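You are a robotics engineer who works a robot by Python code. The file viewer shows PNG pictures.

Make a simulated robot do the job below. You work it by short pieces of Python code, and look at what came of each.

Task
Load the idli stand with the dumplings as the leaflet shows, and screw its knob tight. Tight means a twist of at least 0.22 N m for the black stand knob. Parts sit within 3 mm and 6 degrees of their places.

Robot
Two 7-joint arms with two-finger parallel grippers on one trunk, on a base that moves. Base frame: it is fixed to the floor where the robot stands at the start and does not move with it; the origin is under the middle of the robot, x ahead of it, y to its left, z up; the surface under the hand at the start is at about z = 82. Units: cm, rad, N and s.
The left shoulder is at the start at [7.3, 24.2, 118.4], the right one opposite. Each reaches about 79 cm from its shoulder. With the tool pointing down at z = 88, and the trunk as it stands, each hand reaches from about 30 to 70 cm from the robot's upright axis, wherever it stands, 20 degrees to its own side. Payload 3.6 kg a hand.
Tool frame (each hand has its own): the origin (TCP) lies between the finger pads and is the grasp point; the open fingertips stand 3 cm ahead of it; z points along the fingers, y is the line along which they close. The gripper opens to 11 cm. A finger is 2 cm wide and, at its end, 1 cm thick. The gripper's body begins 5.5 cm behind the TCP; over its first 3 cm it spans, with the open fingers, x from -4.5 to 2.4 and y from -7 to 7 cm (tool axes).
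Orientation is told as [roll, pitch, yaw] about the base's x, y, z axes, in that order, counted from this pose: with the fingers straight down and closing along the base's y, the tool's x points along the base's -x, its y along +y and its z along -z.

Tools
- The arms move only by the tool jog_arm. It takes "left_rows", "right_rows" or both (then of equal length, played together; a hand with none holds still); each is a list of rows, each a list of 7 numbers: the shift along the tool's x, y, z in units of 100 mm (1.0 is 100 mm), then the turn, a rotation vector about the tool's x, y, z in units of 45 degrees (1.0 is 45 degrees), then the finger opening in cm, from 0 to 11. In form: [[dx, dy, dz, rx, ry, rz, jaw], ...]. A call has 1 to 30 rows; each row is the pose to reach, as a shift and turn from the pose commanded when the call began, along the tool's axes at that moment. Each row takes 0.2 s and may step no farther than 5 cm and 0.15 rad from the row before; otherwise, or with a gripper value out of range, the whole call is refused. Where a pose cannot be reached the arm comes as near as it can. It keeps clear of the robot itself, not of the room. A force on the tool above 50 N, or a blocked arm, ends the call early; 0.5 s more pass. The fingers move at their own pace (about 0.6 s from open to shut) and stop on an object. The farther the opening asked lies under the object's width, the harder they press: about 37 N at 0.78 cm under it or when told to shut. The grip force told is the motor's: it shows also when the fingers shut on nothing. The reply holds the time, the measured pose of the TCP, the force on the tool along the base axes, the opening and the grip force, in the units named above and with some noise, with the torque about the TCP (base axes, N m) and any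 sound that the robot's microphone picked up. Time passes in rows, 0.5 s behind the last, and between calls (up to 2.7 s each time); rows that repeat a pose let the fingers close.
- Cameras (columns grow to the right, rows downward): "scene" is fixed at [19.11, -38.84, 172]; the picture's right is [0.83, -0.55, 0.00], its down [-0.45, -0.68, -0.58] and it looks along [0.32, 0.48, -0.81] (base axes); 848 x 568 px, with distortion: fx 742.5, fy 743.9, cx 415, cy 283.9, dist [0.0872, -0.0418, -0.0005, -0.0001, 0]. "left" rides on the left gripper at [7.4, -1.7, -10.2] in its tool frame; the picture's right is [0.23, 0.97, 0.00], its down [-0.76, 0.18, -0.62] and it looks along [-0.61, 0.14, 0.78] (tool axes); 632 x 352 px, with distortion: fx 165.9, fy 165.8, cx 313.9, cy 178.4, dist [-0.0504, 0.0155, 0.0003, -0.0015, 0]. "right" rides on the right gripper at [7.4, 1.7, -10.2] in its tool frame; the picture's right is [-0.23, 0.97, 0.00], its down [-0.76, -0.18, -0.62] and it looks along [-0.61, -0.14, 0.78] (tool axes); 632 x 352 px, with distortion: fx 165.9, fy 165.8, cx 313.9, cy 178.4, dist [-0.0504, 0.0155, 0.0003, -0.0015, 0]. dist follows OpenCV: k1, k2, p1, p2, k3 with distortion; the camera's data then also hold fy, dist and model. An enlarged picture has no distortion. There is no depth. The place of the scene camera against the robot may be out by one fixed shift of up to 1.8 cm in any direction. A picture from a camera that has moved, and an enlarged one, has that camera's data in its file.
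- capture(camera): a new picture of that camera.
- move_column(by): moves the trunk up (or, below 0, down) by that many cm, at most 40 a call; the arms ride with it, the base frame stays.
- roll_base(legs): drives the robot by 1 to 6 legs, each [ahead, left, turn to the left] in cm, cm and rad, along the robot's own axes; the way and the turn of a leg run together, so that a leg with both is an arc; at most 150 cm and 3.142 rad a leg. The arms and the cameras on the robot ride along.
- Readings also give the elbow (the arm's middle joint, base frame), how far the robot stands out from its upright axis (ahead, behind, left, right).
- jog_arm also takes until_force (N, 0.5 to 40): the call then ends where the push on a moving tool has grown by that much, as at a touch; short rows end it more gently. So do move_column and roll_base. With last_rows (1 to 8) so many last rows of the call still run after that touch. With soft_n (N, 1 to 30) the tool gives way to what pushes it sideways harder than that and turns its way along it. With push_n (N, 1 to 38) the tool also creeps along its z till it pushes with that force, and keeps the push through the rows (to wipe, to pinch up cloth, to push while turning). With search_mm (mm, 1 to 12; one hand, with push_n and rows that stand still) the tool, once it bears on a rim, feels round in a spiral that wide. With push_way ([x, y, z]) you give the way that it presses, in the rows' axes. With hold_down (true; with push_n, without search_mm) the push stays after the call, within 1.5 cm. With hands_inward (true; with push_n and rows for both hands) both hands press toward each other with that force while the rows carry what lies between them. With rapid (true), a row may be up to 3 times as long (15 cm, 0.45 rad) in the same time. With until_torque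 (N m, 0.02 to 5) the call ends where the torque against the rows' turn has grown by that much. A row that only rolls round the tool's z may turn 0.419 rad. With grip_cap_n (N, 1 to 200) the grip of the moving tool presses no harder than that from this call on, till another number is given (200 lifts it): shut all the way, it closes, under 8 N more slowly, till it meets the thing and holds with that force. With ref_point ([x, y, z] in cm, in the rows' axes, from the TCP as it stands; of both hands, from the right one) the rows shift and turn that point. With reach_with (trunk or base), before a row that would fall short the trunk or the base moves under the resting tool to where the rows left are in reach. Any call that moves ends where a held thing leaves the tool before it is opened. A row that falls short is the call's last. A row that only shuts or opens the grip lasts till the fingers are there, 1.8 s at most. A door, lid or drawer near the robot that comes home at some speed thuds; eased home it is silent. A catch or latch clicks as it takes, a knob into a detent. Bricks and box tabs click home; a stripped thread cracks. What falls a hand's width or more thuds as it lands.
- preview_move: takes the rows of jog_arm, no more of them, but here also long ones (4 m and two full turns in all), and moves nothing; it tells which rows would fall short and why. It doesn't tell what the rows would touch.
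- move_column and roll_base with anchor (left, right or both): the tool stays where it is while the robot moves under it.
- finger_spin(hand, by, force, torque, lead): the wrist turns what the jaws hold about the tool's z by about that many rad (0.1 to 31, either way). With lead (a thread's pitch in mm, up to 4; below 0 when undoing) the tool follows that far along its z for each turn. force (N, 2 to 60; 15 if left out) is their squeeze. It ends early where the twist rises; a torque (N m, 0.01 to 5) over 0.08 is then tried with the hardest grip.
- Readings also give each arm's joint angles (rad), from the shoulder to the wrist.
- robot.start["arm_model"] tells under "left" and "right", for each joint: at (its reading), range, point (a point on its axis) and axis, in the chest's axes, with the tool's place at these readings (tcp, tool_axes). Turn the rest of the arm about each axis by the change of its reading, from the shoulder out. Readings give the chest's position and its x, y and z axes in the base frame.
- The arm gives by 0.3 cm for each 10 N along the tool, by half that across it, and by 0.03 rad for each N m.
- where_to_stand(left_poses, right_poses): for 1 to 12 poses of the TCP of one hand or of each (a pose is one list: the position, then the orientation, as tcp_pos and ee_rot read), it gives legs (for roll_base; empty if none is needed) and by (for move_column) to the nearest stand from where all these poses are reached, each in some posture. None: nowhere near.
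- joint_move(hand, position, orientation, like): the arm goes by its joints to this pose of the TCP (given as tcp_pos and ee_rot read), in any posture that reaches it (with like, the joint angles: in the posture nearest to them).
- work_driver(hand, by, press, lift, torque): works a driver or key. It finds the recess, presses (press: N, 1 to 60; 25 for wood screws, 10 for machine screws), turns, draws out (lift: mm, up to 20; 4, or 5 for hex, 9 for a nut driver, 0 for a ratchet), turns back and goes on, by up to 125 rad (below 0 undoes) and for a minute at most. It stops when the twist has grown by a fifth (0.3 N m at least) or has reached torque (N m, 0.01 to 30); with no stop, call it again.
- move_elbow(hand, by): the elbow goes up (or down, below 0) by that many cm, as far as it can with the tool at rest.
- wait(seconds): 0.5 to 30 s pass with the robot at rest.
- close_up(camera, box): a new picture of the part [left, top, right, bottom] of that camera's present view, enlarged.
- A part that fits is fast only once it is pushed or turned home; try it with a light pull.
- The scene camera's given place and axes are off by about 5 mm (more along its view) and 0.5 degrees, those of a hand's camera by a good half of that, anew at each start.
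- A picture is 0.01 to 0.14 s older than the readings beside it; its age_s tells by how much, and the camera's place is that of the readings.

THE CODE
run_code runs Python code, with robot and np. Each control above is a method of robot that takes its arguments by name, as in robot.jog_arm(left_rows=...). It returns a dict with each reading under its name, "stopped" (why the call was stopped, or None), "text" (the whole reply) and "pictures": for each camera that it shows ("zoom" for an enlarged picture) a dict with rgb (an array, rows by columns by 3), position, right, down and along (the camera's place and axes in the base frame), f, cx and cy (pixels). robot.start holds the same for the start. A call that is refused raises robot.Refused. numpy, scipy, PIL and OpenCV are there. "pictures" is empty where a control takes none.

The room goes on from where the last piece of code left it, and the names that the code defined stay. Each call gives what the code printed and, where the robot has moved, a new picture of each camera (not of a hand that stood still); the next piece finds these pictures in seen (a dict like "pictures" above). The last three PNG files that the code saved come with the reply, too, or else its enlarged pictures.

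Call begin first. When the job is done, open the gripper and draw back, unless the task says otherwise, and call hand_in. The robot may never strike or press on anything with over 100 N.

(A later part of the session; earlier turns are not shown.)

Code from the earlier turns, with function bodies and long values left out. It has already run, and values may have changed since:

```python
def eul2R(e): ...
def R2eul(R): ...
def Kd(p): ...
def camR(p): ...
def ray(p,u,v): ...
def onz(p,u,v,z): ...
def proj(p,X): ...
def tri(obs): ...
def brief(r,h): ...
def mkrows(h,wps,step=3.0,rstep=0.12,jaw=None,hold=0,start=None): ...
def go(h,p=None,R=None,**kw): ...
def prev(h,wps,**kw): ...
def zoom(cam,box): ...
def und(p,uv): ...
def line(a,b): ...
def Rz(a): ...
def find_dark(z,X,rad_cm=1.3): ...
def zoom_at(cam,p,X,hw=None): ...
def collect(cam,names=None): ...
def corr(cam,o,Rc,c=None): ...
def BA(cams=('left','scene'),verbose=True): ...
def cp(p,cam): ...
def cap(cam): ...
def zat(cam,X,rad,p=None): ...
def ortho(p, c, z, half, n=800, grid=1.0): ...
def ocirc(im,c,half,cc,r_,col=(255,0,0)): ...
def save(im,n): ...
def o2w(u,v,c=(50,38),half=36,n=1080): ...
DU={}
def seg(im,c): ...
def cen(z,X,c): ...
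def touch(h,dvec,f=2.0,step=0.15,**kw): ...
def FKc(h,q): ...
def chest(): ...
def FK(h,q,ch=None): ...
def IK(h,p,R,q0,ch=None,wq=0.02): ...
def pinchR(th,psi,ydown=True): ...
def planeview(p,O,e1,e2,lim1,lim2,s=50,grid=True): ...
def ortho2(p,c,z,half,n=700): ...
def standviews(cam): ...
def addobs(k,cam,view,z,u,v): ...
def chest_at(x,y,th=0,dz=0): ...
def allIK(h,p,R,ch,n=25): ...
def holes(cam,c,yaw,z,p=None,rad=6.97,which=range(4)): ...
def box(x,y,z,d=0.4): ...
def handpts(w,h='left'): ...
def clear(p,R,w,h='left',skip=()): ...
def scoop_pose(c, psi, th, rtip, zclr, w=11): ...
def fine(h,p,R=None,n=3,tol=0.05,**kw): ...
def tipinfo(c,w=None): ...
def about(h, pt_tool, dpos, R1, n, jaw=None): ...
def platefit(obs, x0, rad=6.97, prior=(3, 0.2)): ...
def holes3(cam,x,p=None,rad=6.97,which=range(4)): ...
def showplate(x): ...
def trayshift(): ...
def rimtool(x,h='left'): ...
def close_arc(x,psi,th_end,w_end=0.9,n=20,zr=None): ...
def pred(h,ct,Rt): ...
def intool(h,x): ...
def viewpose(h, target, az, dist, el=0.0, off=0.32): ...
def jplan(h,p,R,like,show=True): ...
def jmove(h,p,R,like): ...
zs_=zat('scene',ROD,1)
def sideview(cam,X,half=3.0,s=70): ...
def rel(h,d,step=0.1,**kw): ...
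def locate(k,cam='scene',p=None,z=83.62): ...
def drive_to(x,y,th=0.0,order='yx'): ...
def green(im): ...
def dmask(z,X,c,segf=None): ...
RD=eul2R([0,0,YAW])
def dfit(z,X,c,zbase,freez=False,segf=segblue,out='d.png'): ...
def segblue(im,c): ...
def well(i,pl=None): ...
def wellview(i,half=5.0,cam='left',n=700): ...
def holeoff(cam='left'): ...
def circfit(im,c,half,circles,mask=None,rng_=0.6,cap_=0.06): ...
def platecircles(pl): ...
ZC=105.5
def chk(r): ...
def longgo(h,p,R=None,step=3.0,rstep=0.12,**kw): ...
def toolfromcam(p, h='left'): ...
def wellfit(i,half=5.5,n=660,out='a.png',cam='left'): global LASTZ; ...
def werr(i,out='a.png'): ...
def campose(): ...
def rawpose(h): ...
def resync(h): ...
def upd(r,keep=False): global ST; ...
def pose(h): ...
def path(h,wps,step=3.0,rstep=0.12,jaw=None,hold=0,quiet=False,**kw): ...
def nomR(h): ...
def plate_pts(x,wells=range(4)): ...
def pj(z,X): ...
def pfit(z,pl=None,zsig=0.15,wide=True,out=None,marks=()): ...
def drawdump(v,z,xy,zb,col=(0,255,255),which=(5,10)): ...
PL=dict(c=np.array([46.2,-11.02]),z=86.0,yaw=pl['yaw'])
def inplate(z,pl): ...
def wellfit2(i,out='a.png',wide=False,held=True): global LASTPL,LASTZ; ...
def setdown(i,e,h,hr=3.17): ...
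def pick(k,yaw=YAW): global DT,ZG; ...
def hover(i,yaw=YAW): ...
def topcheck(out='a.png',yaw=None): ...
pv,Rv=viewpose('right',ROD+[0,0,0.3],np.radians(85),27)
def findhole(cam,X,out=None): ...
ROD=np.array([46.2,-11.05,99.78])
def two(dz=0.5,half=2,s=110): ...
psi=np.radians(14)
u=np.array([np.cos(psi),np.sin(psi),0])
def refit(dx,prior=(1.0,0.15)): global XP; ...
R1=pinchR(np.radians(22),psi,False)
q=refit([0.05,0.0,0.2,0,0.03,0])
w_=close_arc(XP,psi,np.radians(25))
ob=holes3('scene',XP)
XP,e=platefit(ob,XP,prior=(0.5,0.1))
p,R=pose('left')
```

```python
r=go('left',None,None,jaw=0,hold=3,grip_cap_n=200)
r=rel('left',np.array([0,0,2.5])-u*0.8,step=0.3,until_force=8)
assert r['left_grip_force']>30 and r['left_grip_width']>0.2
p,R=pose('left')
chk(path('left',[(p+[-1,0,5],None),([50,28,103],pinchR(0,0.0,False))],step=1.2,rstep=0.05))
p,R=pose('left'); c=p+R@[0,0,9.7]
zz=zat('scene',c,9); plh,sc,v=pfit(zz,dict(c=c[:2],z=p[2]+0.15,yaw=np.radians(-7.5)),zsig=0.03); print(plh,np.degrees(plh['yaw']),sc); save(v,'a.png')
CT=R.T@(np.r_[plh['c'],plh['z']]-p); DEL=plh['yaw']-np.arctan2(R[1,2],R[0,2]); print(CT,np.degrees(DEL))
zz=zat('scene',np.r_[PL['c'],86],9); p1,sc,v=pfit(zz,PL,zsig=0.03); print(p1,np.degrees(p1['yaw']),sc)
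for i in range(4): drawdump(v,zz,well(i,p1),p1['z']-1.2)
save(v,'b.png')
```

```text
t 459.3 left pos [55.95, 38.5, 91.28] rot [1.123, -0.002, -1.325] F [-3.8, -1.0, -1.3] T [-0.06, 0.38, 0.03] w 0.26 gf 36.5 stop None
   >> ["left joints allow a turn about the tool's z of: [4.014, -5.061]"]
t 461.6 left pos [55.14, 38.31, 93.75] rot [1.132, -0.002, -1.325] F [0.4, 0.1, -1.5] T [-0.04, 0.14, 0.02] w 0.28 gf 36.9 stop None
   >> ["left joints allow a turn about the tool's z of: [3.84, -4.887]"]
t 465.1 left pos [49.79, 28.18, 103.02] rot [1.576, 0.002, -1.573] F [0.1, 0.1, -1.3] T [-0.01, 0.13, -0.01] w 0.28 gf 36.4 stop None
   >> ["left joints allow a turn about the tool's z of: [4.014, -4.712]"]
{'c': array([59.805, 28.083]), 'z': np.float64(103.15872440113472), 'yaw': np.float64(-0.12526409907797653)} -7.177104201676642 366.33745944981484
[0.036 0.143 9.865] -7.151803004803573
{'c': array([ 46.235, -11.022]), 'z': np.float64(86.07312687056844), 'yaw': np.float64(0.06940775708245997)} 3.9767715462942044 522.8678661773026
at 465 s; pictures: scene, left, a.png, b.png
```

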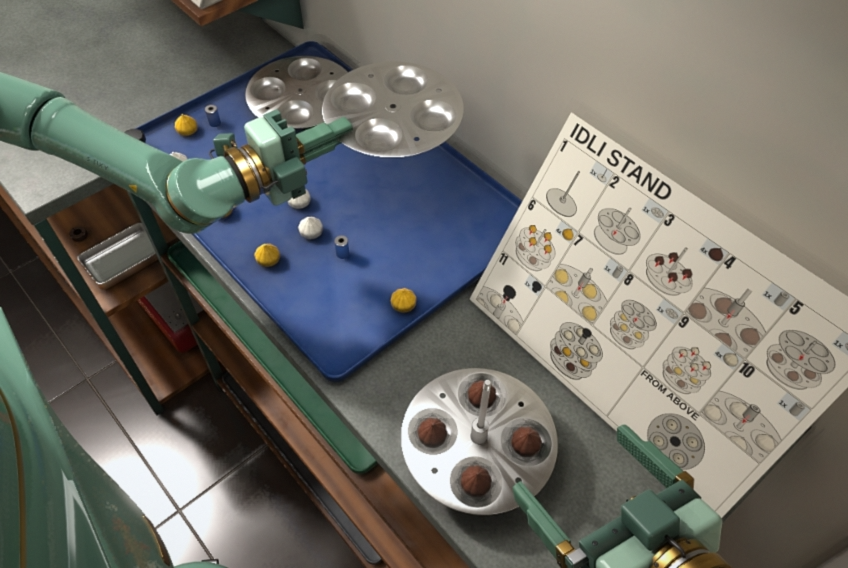

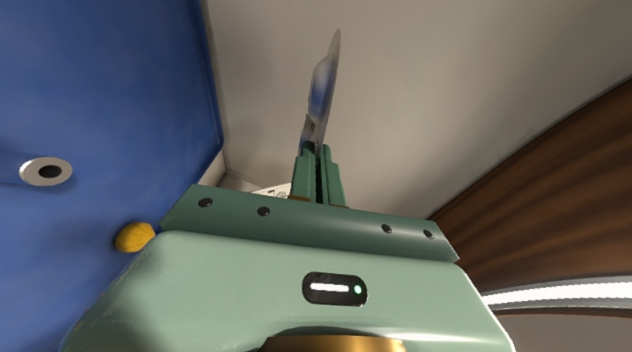

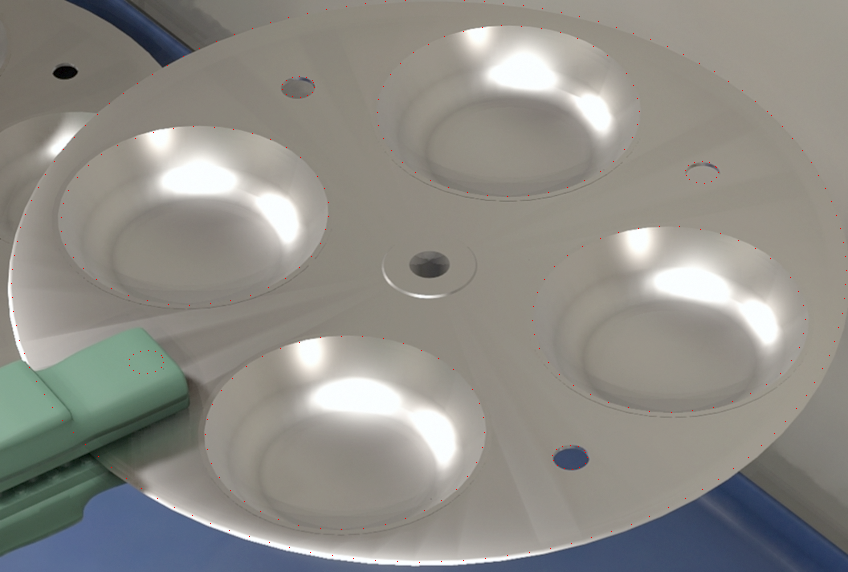

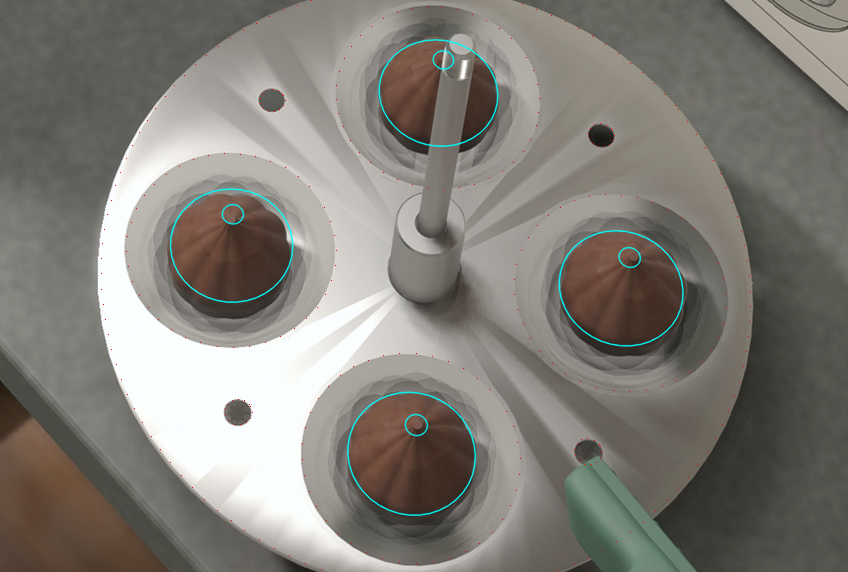

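```python
PL1=dict(c=p1['c'],z=86.0,yaw=p1['yaw'])
r=upd(robot.roll_base(legs=[[-7,-7,0]],anchor='right')); resync('left'); resync('right'); print(r['robot x, y, heading'],r['stopped'],r['left_tcp_pos'],r['right_tcp_pos'])
psp=PL1['yaw']-np.pi/4-DEL; Rpl=pinchR(0,psp,False); tp_=np.r_[ROD[:2],0]-Rpl@np.array([0.03,0,9.8]); print(np.degrees(psp),tp_)
wp=[([40,10,103.3],pinchR(0,-0.35,False)),(tp_+[0,0,103.3],Rpl)]
w=prev('left',wp+[(tp_+[0,0,90.4],Rpl),(tp_+[-4.2,2.8,90.4],Rpl)])
assert 'every row' in w['text']
chk(path('left',wp,step=1.3,rstep=0.05))
r=go('left',tp_+[0,0,101.8],Rpl,step=0.3,hold=2,until_force=4); print(r['left_joint angles'])
two(0.5)
```

```text
[-12.82, -9.25, -0.007] None [42.99, 21.04, 103.03] [46.35, -26.04, 103.61]
-33.87142544890222 [38.046 -5.613  0.   ]
every row is in reach
t 472.8 left pos [38.11, -5.64, 103.43] rot [1.571, -0.001, -2.157] F [-0.4, 1.4, -2.3] T [0.08, 0.13, 0.01] w 0.28 gf 37.5 stop None
   >> ["left joints allow a turn about the tool's z of: [4.363, -4.538]"]
t 474.6 left pos [37.96, -5.57, 101.82] rot [1.571, -0.001, -2.157] F [0.1, -0.6, -2.4] T [0.08, 0.06, -0.05] w 0.28 gf 36.7 stop None
   >> ["left joints allow a turn about the tool's z of: [4.363, -4.712]"]
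[1.19, 0.719, -1.587, 2.161, -0.323, -1.038, 0.379]
left picture right = [-0.806 -0.592  0.   ]
right picture right = [ 0.995 -0.103  0.   ]
at 475 s; pictures: scene, left, a.png
```

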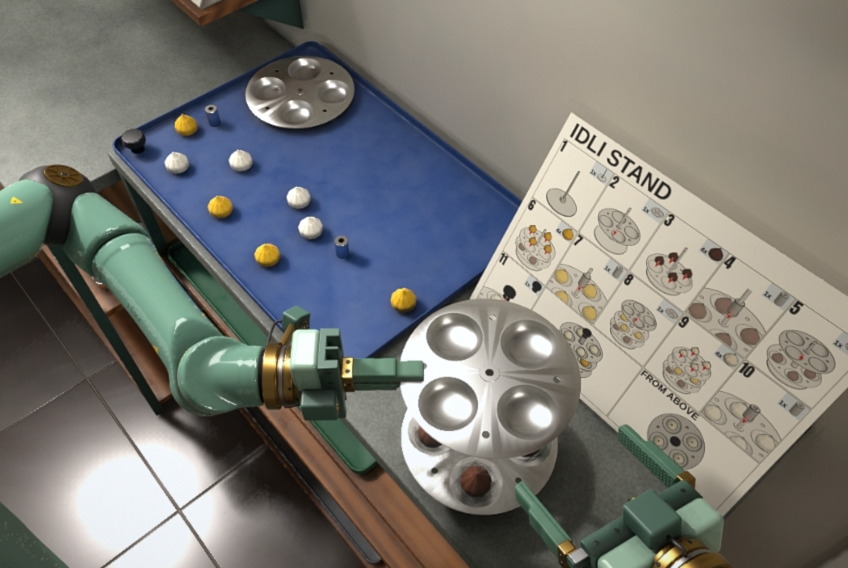

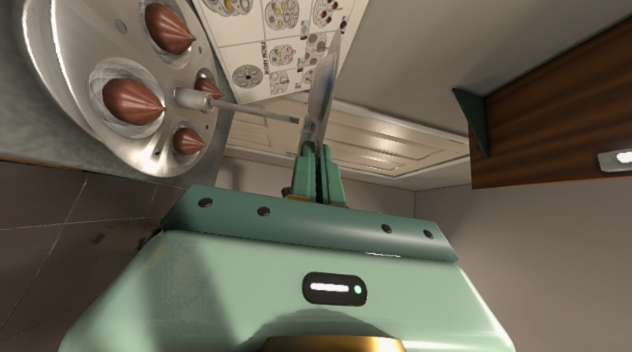

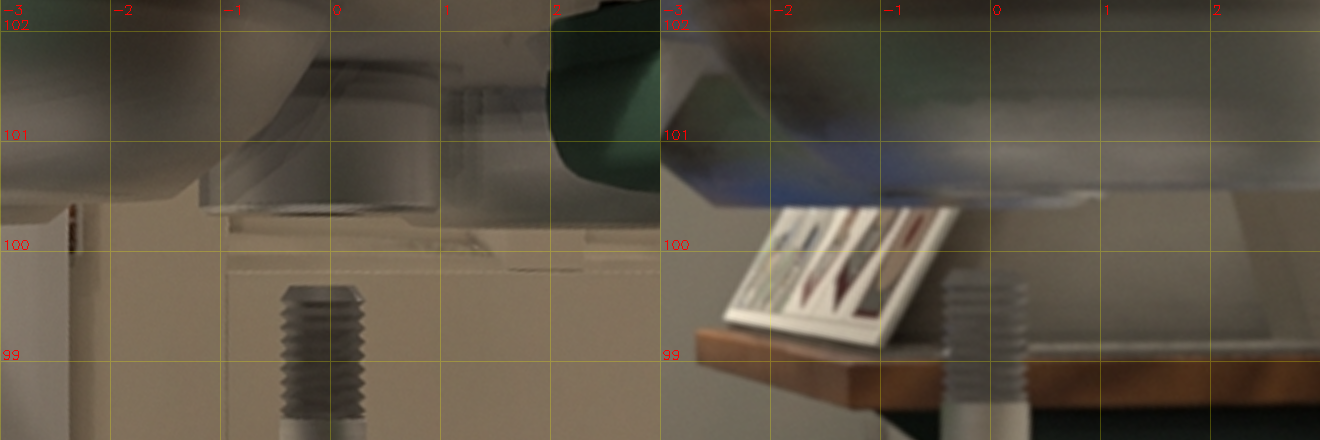

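```python
tipS=onz(zs_,428.7,285.5,99.78)
def hubscene(ztop):
    X=np.array([ROD[0],ROD[1],ztop]); z=zat('scene',X,1); im=ortho(z,X,ztop,1.8,n=360)
    off,sc=circfit(im,X,1.8,[(X[:2],0.45,1.0),(X[:2],1.05,1.0)],rng_=0.6); ocirc(im,X,1.8,X[:2]+off,0.45); ocirc(im,X,1.8,X[:2]+off,1.05); save(im,'b.png')
    print('hub - tip',X[:2]+off-tipS[:2]); return X[:2]+off-tipS[:2]
d=hubscene(99.78+2.25)
if np.linalg.norm(d)<0.15:
    r=rel('left',[-0.02,-0.02,-0.5],step=0.1,until_force=3.5,hold=1,quiet=True)
    r=rel('left',[0,0,-2.2],step=0.08,until_force=4,hold=1)
    two(-0.8); save(zat('scene',ROD,1)['rgb'],'b.png')
```

```text
hub - tip [-0.025 -0.022]
t 482.2 left pos [37.94, -5.63, 99.15] rot [1.572, 0.0, -2.164] F [1.0, 0.5, -0.9] T [0.08, 0.08, 0.03] w 0.28 gf 36.9 stop None
   >> ["left joints allow a turn about the tool's z of: [4.363, -4.887]"]
left picture right = [-0.804 -0.594  0.   ]
right picture right = [ 0.995 -0.103  0.   ]
at 482 s; pictures: scene, left, a.png, b.png
```

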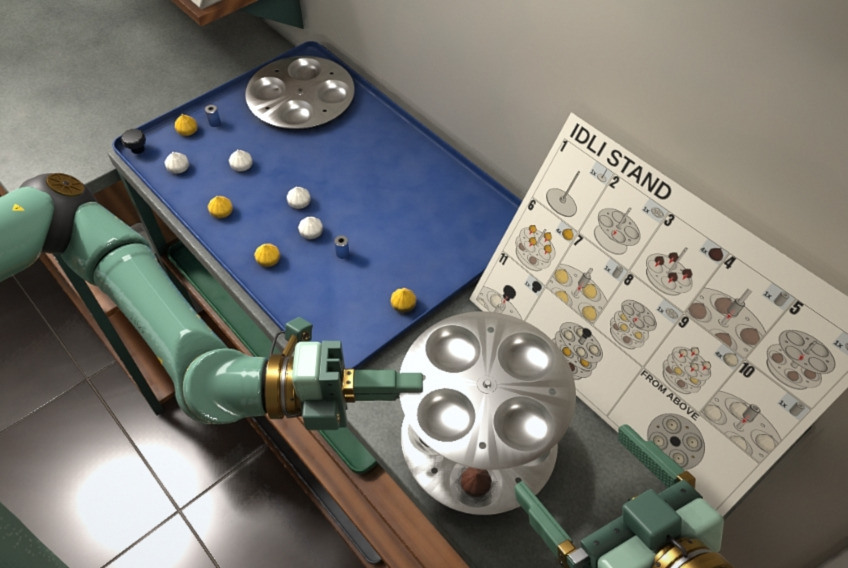

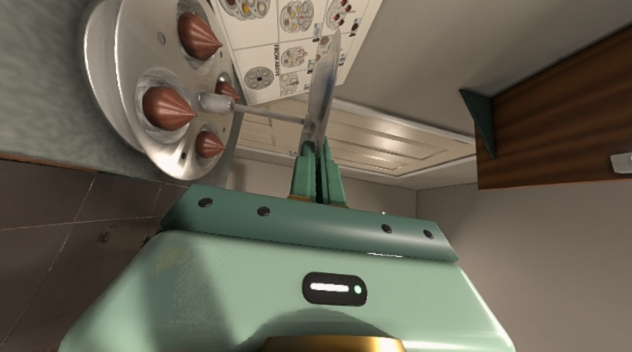

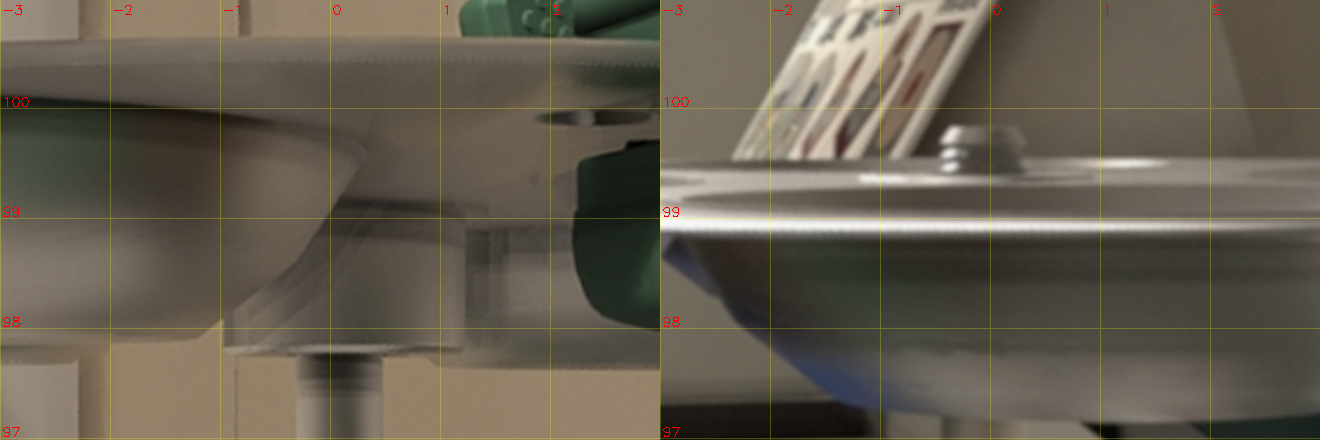

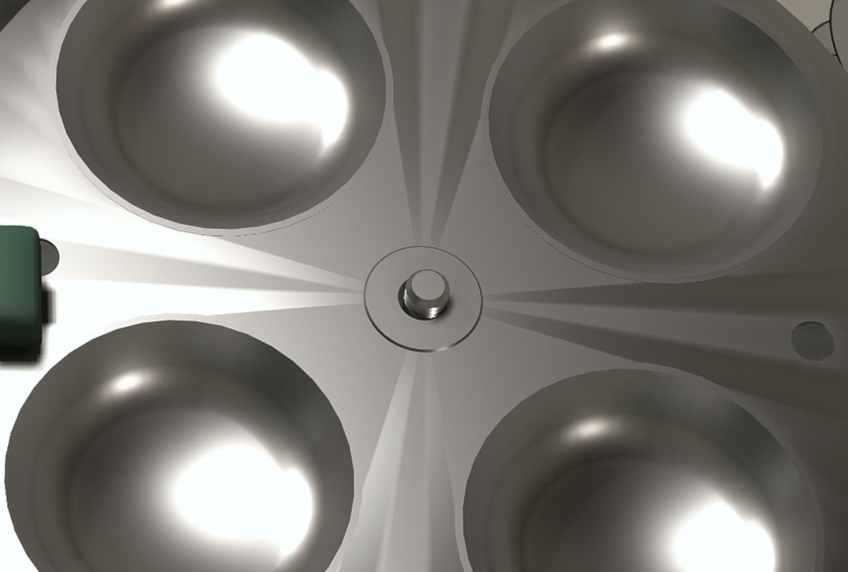

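```python
for i in range(4):
    z=pose('left')[0][2]
    if z<91.5: break
    r=rel('left',[0,0,max(-4.0,91.2-z)],step=0.25,until_force=5)
    if r['stopped'] or 'out of reach' in r['text']: break
print(r['left_joint angles'],r['left_elbow'])
save(sideview('left',[ROD[0],ROD[1],89.3],2.5,90),'a.png')
```

```text
t 486.4 left pos [37.89, -5.61, 94.94] rot [1.572, 0.0, -2.162] F [1.7, 0.5, -1.9] T [0.05, 0.09, 0.1] w 0.28 gf 36.6 stop None
   >> ["left joints allow a turn about the tool's z of: [4.363, -5.061]"]
t 490.0 left pos [38.06, -5.7, 90.94] rot [1.571, 0.0, -2.165] F [-0.4, 0.4, 0.1] T [0.05, 0.09, 0.03] w 0.28 gf 37.1 stop None
   >> ["left joints allow a turn about the tool's z of: [4.363, -5.411]"]
[1.004, 0.648, -1.651, 1.888, -0.74, -0.955, 0.632] [14.69, 31.3, 100.76]
left picture right = [-0.812 -0.583  0.   ]
at 490 s; pictures: scene, left, a.png
```

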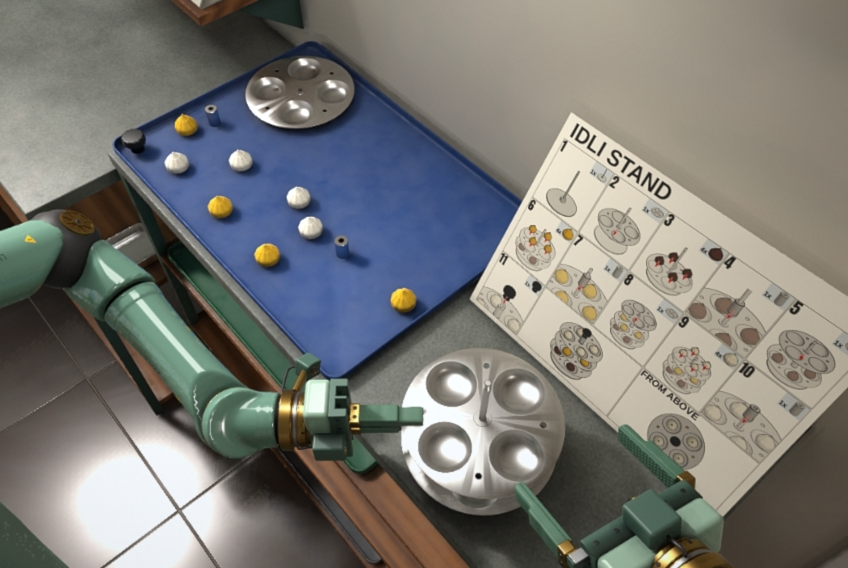

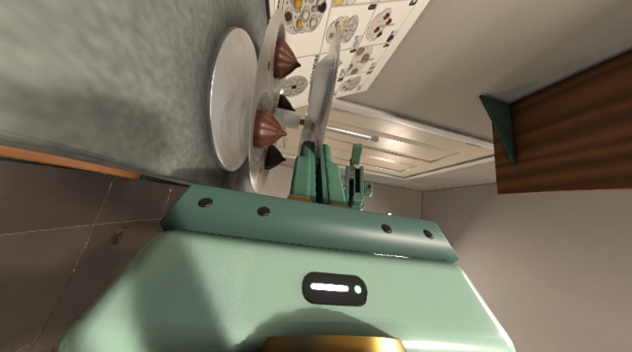

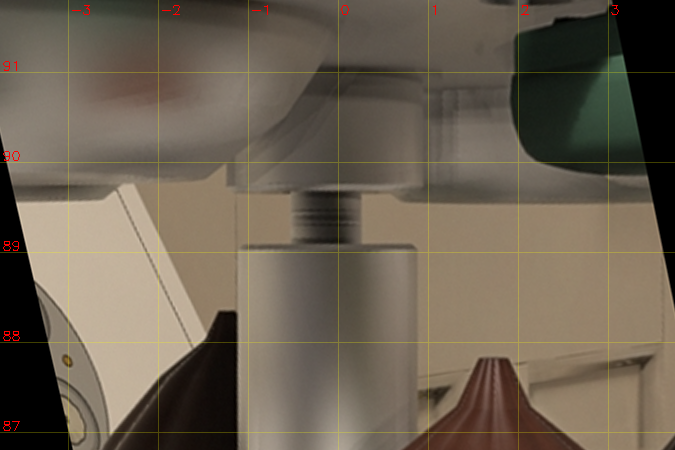

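```python
r=rel('left',[0,0,-0.75],step=0.06,until_force=3)
save(sideview('left',[ROD[0],ROD[1],89.3],2.5,90),'a.png')
r=go('left',None,None,jaw=1.4,hold=3)
r=rel('left',-Rpl[:,2]*5,step=0.5,until_force=4)
save(sideview('left',[ROD[0],ROD[1],89.3],2.5,90),'b.png')
zz=zat('scene',np.r_[PL['c'],90.5],9); p2,sc,v=pfit(zz,dict(c=PL['c'],z=90.55,yaw=np.radians(-41)),zsig=0.03); print(p2,np.degrees(p2['yaw']),sc); save(v,'c.png')
```

```text
t 493.1 left pos [37.95, -5.64, 90.41] rot [1.573, 0.0, -2.165] F [-0.1, 0.1, -1.2] T [0.03, 0.07, -0.01] w 0.28 gf 37.3 stop None
   >> ["left joints allow a turn about the tool's z of: [4.363, -5.411]"]
left picture right = [-0.809 -0.588  0.   ]
t 494.3 left pos [37.92, -5.66, 90.41] rot [1.573, 0.0, -2.167] F [0.1, 0.1, 0.9] T [-0.02, 0.01, 0.02] w 1.4 gf 0.0 stop None
   >> ["left joints allow a turn about the tool's z of: [4.363, -5.411]"]
t 496.7 left pos [33.74, -2.95, 90.41] rot [1.573, 0.0, -2.165] F [0.1, -0.1, -0.6] T [0.0, 0.02, -0.02] w 1.4 gf 0.0 stop None
   >> ["left joints allow a turn about the tool's z of: [4.363, -5.411]"]
left picture right = [-0.765 -0.644  0.   ]
{'c': array([ 46.194, -11.078]), 'z': np.float64(90.59979436511787), 'yaw': np.float64(-0.7186287697198264)} -41.17439554162478 574.5471520509305
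at 497 s; pictures: scene, left, a.png, b.png, c.png
```

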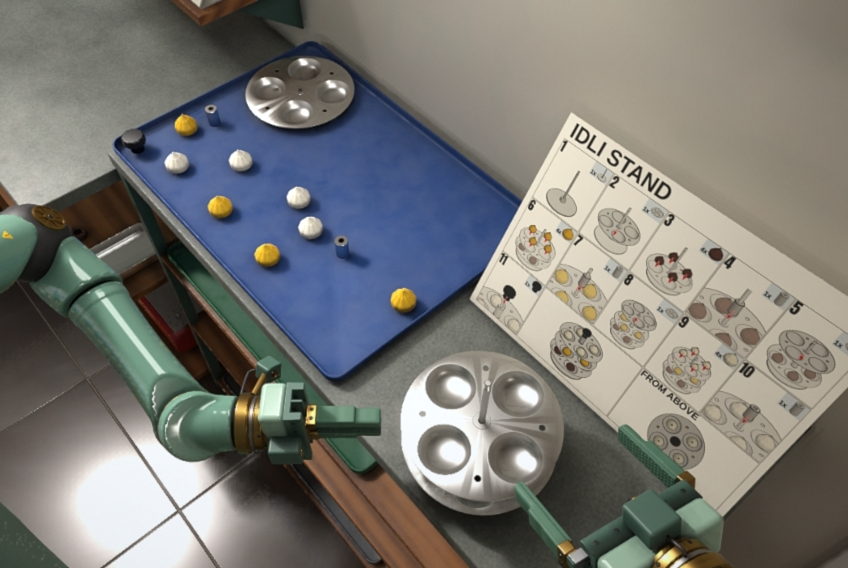

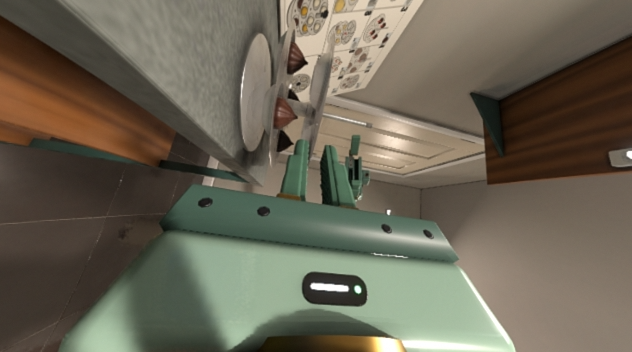

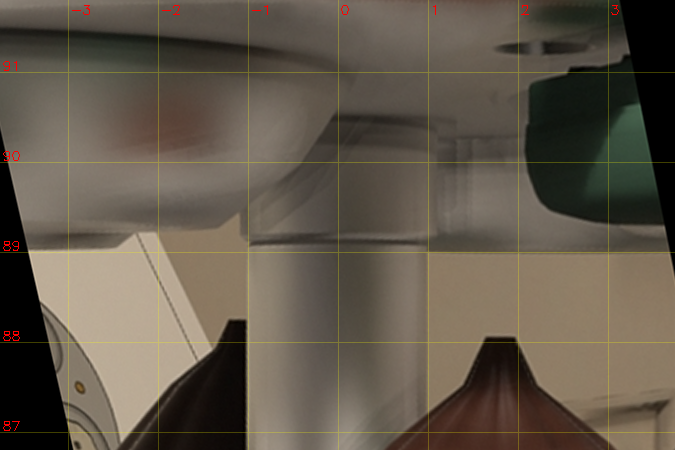

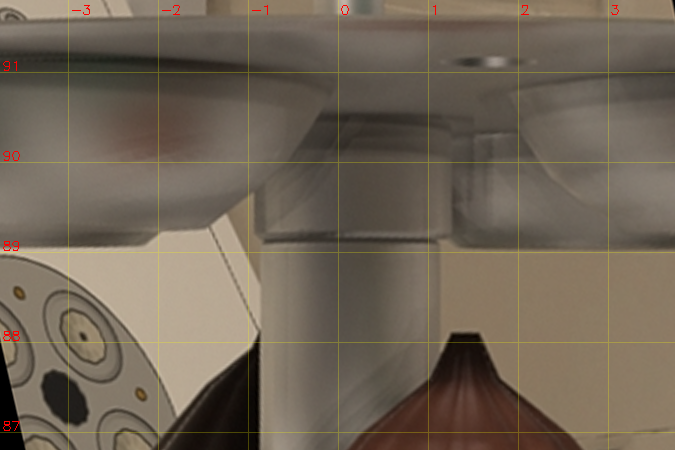

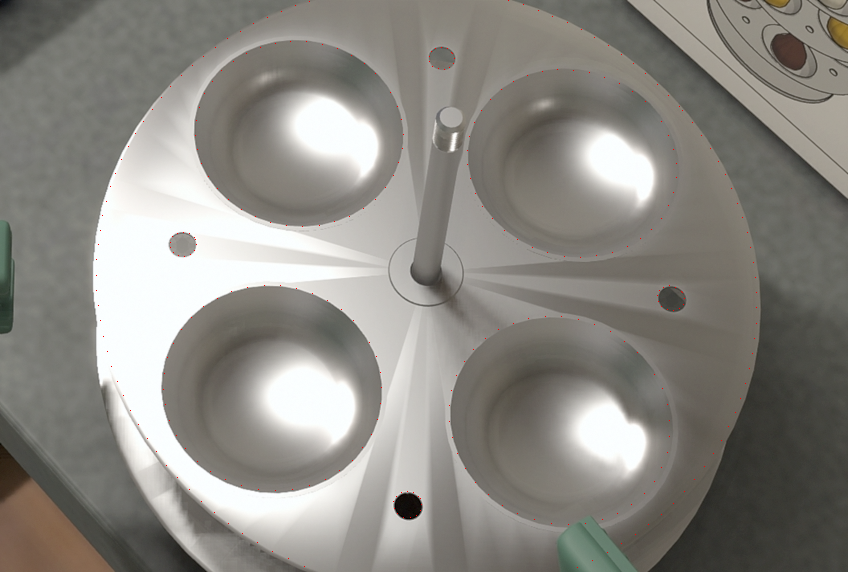

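```python
PL=dict(c=np.array([46.2,-11.05]),z=90.57,yaw=p2['yaw'])
r=go('right',pv+[-4,-15,2],Rv,step=2)
wp=[([33,0,100],None),([33,14,104],eul2R([0,-0.1,0.1]))]
w=prev('left',wp); assert 'every row' in w['text']
chk(path('left',wp,jaw=5.1))
r=upd(robot.roll_base(legs=[[13,1,0]],anchor='right')); resync('left'); resync('right'); print(r['robot x, y, heading'],r['stopped'],r['left_tcp_pos'],r['right_tcp_pos'],r['left_joint angles'])
chk(go('left',[46,5,ZC],RD,quiet=True))
SCC=cap('scene')
for k in DU:
    X=locate(k,p=SCC); 
    if X is not None and np.linalg.norm(X-DU[k])<0.5: print(k,X-DU[k]); DU[k]=X
    else: print(k,'hidden')
for k in DU:
    if k[0]=='Y': print(k,clear(np.r_[DU[k][:2],86.48],RD,5.1,skip=(k,)))
```

```text
t 498.8 right pos [42.52, -41.16, 105.76] rot [0.005, -1.233, 1.476] F [-0.7, 0.5, 1.3] T [-0.04, -0.03, 0.01] w 10.99 gf 0.1 stop None
   >> ["right joints allow a turn about the tool's z of: [1.92, -4.189]"]
every row is in reach
t 504.2 left pos [33.01, 14.01, 104.09] rot [-0.005, -0.096, 0.102] F [-0.1, 0.5, 0.3] T [0.01, -0.04, 0.05] w 5.08 gf 0.1 stop None
   >> ["left joints allow a turn about the tool's z of: [5.411, -1.222]"]
[0.49, -8.52, -0.005] None [46.22, 14.83, 103.99] [42.81, -41.14, 105.89] [1.463, 0.88, -1.091, 2.033, 2.327, -2.351, 2.063]
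Y1 [0.174 0.014 0.   ]
Y2 [0.153 0.005 0.   ]
Y3 [ 0.144 -0.015  0.   ]
Y4 hidden
W1 [0.146 0.044 0.   ]
W2 [0.158 0.056 0.   ]
W3 [0.144 0.01  0.   ]
W4 [0.143 0.003 0.   ]
Y1 ({}, 83.48)
Y2 ({}, 83.48)
Y3 ({}, 83.48)
Y4 ({}, 83.48)
at 509 s; pictures: scene, right, left, 879_zoom.png, 880_zoom.png, 881_zoom.png
```

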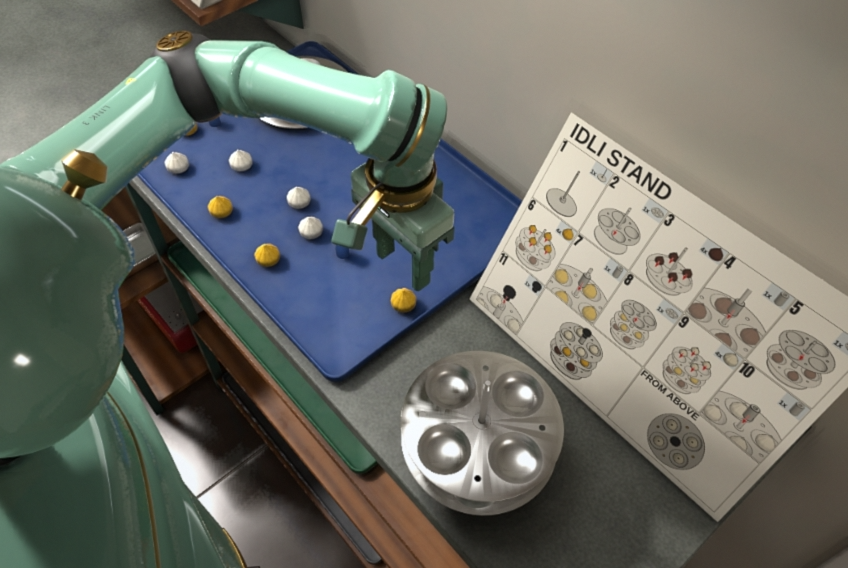

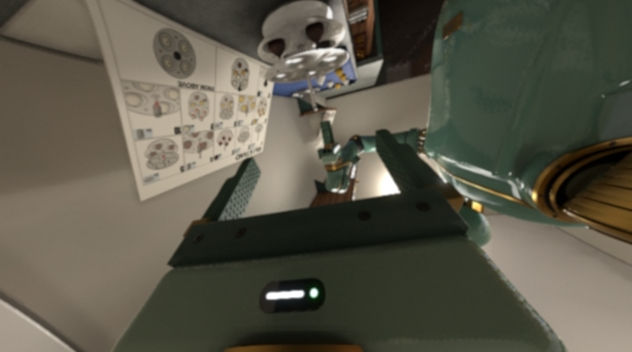

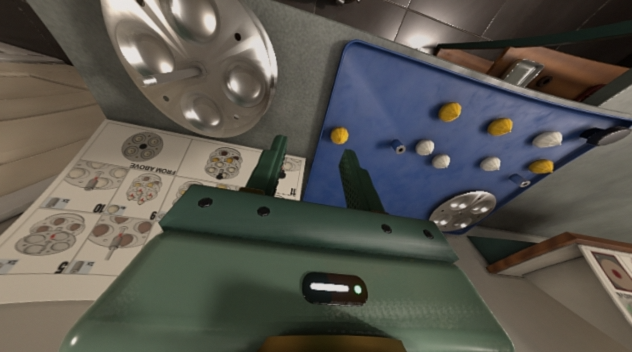

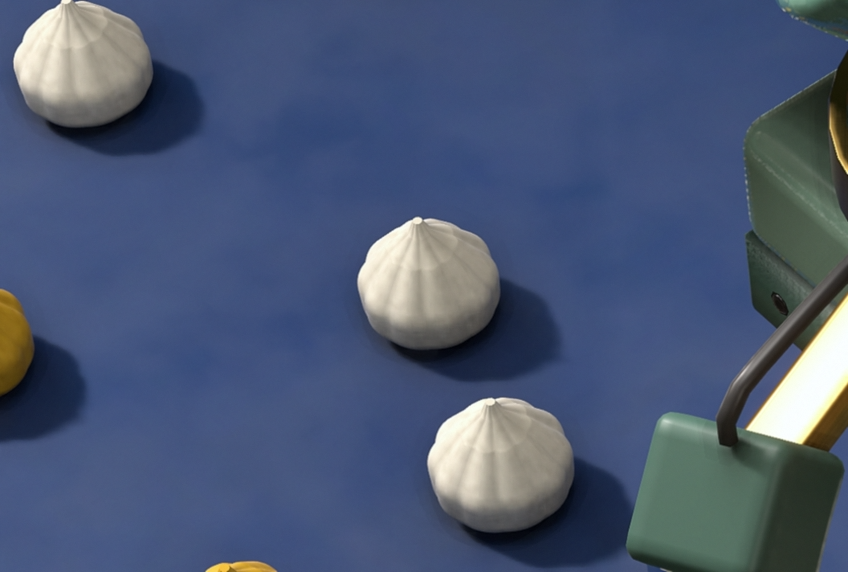

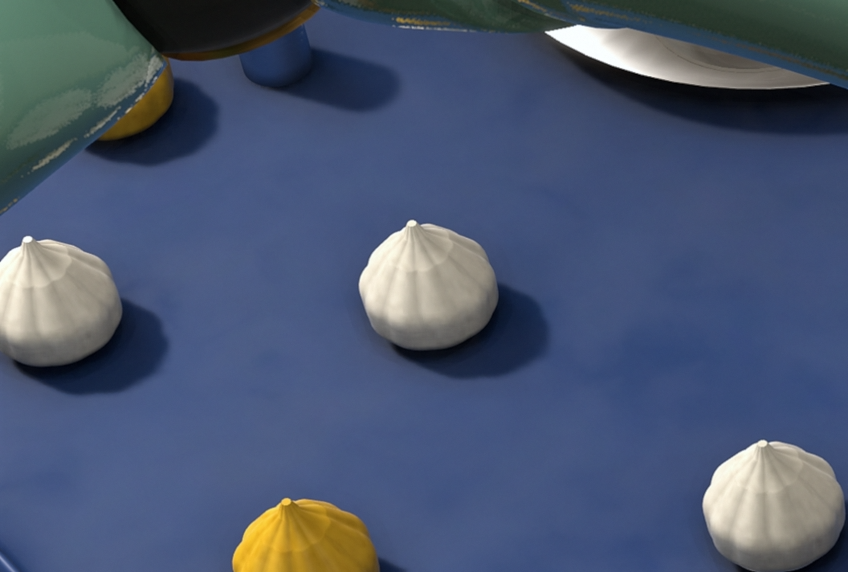

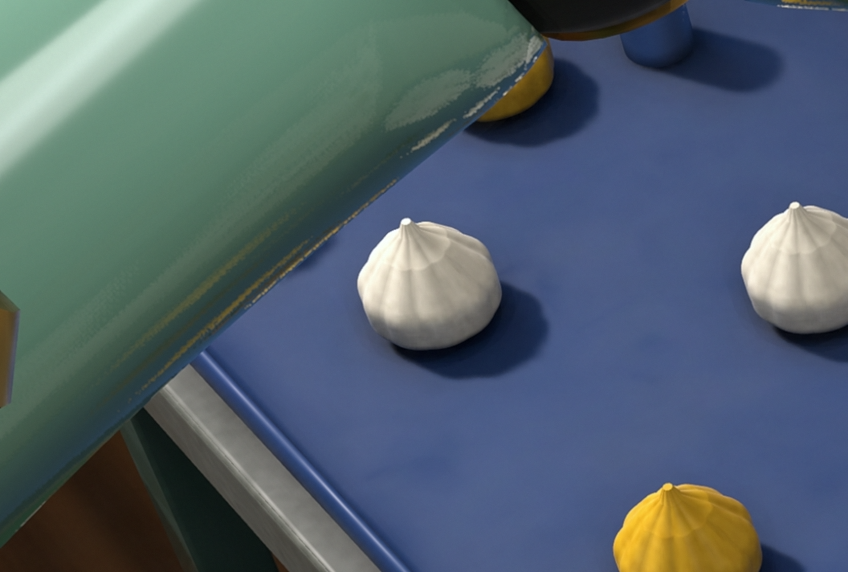

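```python
DU['Y4']=DU['Y4']+[0.15,0,0]
YP=np.radians(-41)
pick('Y1',np.radians(-72)); DU.pop('Y1'); e,h=hover(1,YP); setdown(1,e,h)
```

```text
dfit [50.682 12.484 82.4   -0.005] n 578 rms 0.028
dfit [50.873 12.54  86.445  0.011] n 340 rms 0.159
in tool [-0.19  -0.026  0.   ] ZG 4.07 w 3.34 7.9
to go [-0.169  0.025] tcp over plate 4.22 est 4.27 yaw -41.18 score 239
to go [-0.111 -0.01 ] tcp over plate 3.68 est 3.62 yaw -41.2 score 239
to go [-0.009 -0.038] tcp over plate 3.15 est 3.11 yaw -41.0 score 235
to go [-0.038  0.061] tcp over plate 6.96 est 7.13 yaw -41.06 score 268
at 534 s; pictures: scene, left, a.png, b.png
```

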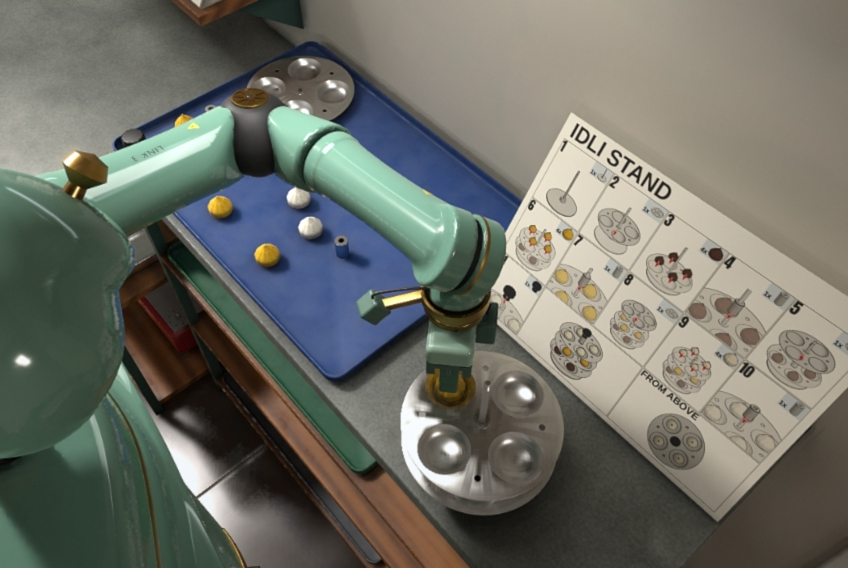

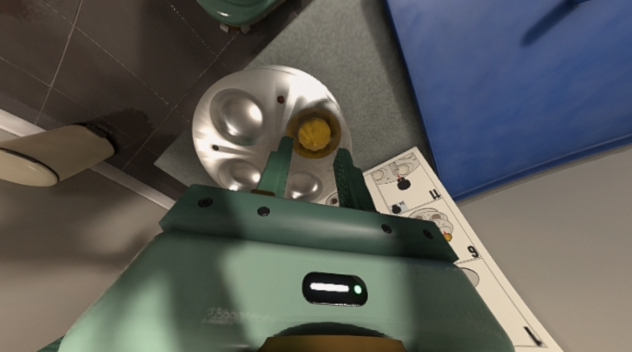

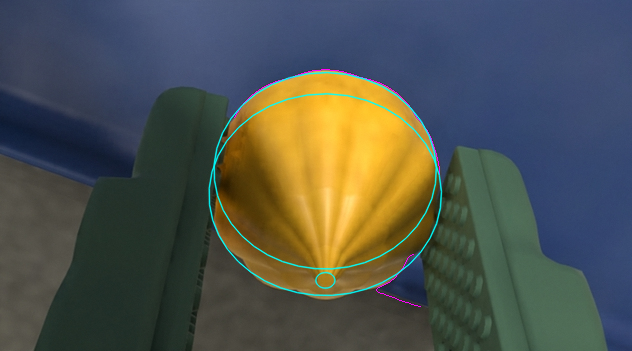

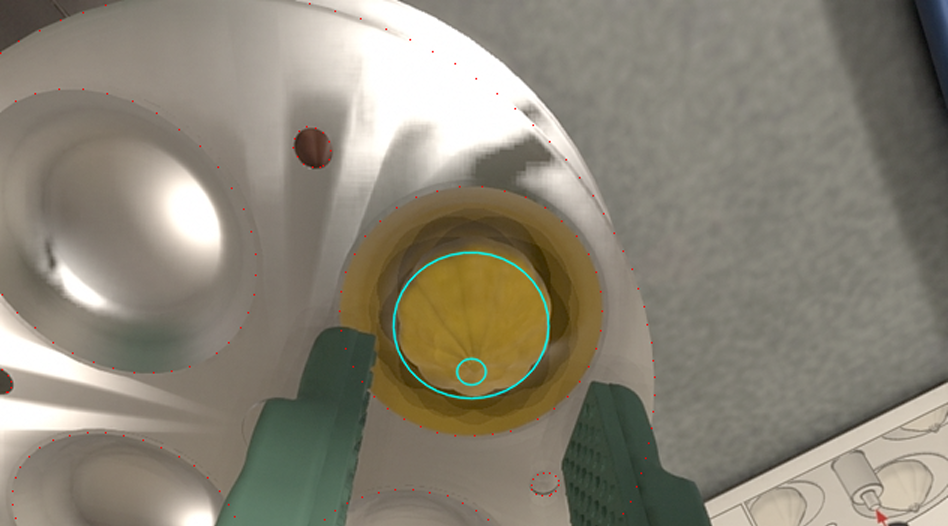

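```python
pick('Y2'); DU.pop('Y2'); e,h=hover(3,YP); setdown(3,e,h)
```

```text
dfit [38.331 30.492 82.4   -0.   ] n 568 rms 0.027
dfit [38.292 30.557 86.275 -0.022] n 497 rms 0.031
in tool [ 0.094 -0.022  0.   ] ZG 4.06 w 3.43 7.2
to go [-0.204 -0.031] tcp over plate 4.23 est 4.32 yaw -41.04 score 255
to go [-0.025  0.063] tcp over plate 3.51 est 3.58 yaw -41.03 score 262
to go [-0.007 -0.014] tcp over plate 3.24 est 3.26 yaw -41.04 score 260
to go [-0.022 -0.082] tcp over plate 7.18 est 7.29 yaw -41.21 score 279
at 565 s; pictures: scene, left, a.png, b.png
```

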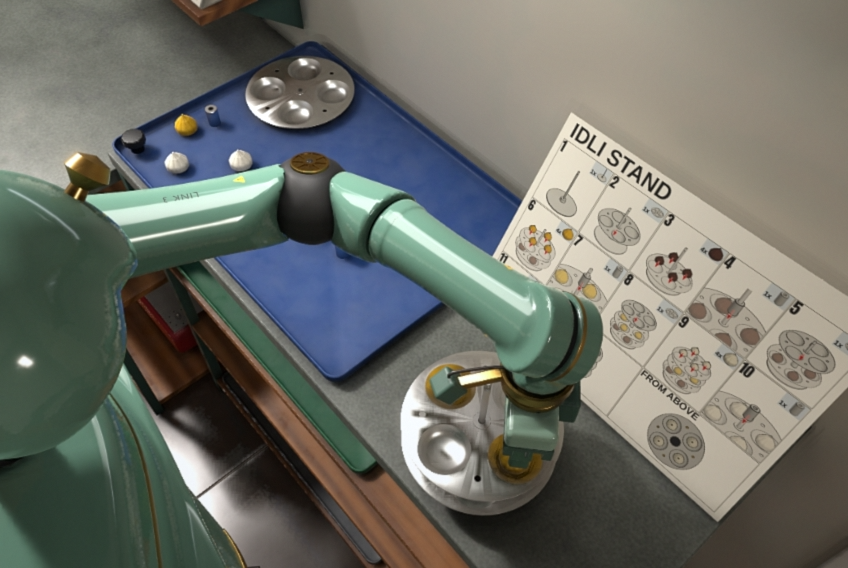

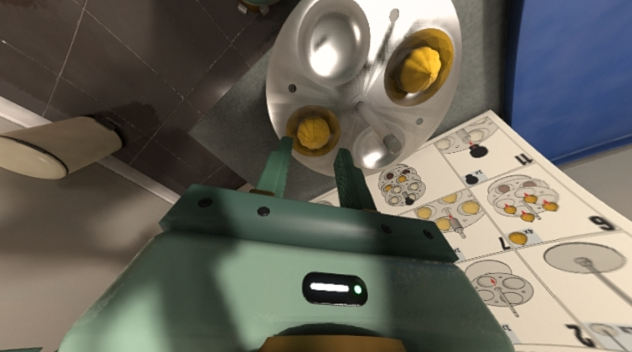

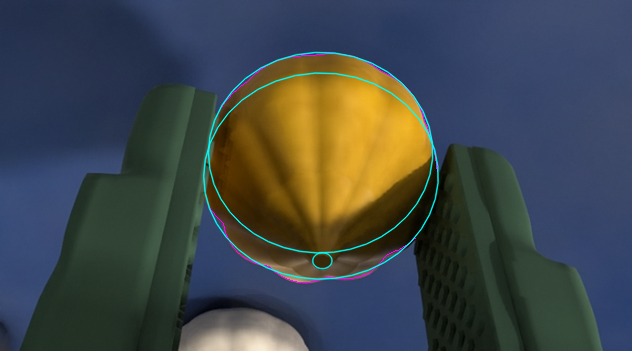

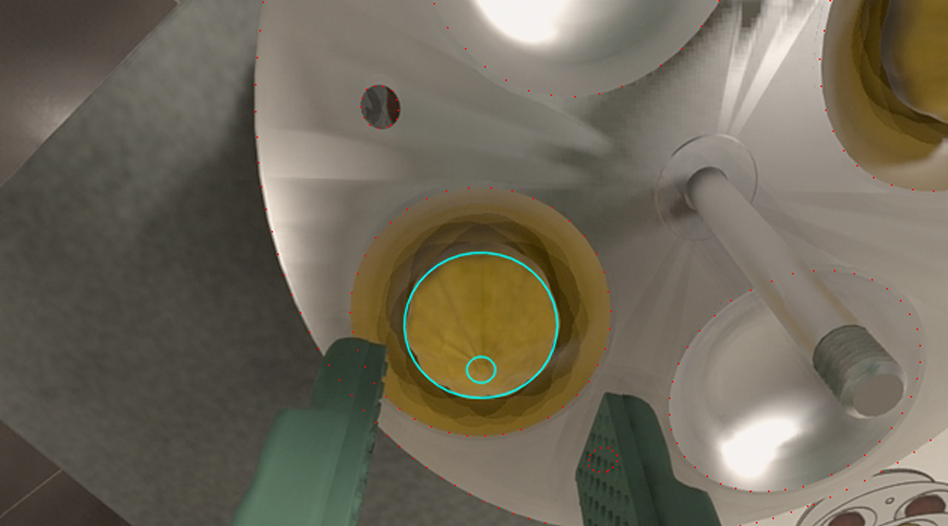

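```python
pick('Y3'); DU.pop('Y3'); e,h=hover(2,YP); setdown(2,e,h)
print(clear(np.r_[DU['Y4'][:2],86.48],eul2R([0,0,np.radians(-50)]),5.1,skip=('Y4',)))
```

```text
dfit [36.894 42.945 82.4   -0.008] n 564 rms 0.027
dfit [36.816 43.069 86.312 -0.027] n 491 rms 0.029
in tool [-0.051 -0.018  0.   ] ZG 4.06 w 3.46 4.2
to go [-0.29  -0.038] tcp over plate 4.11 est 4.17 yaw -41.24 score 275
to go [-0.04 -0.05] tcp over plate 3.55 est 3.58 yaw -41.05 score 278
to go [ 0.114 -0.018] tcp over plate 3.22 est 3.2 yaw -41.26 score 266
to go [0.011 0.077] tcp over plate 3.14 est 3.18 yaw -41.14 score 264
to go [-0.145  0.016] tcp over plate 7.08 est 7.2 yaw -41.26 score 315
({3: 1.43}, 83.48)
at 598 s; pictures: scene, left, a.png, b.png
```

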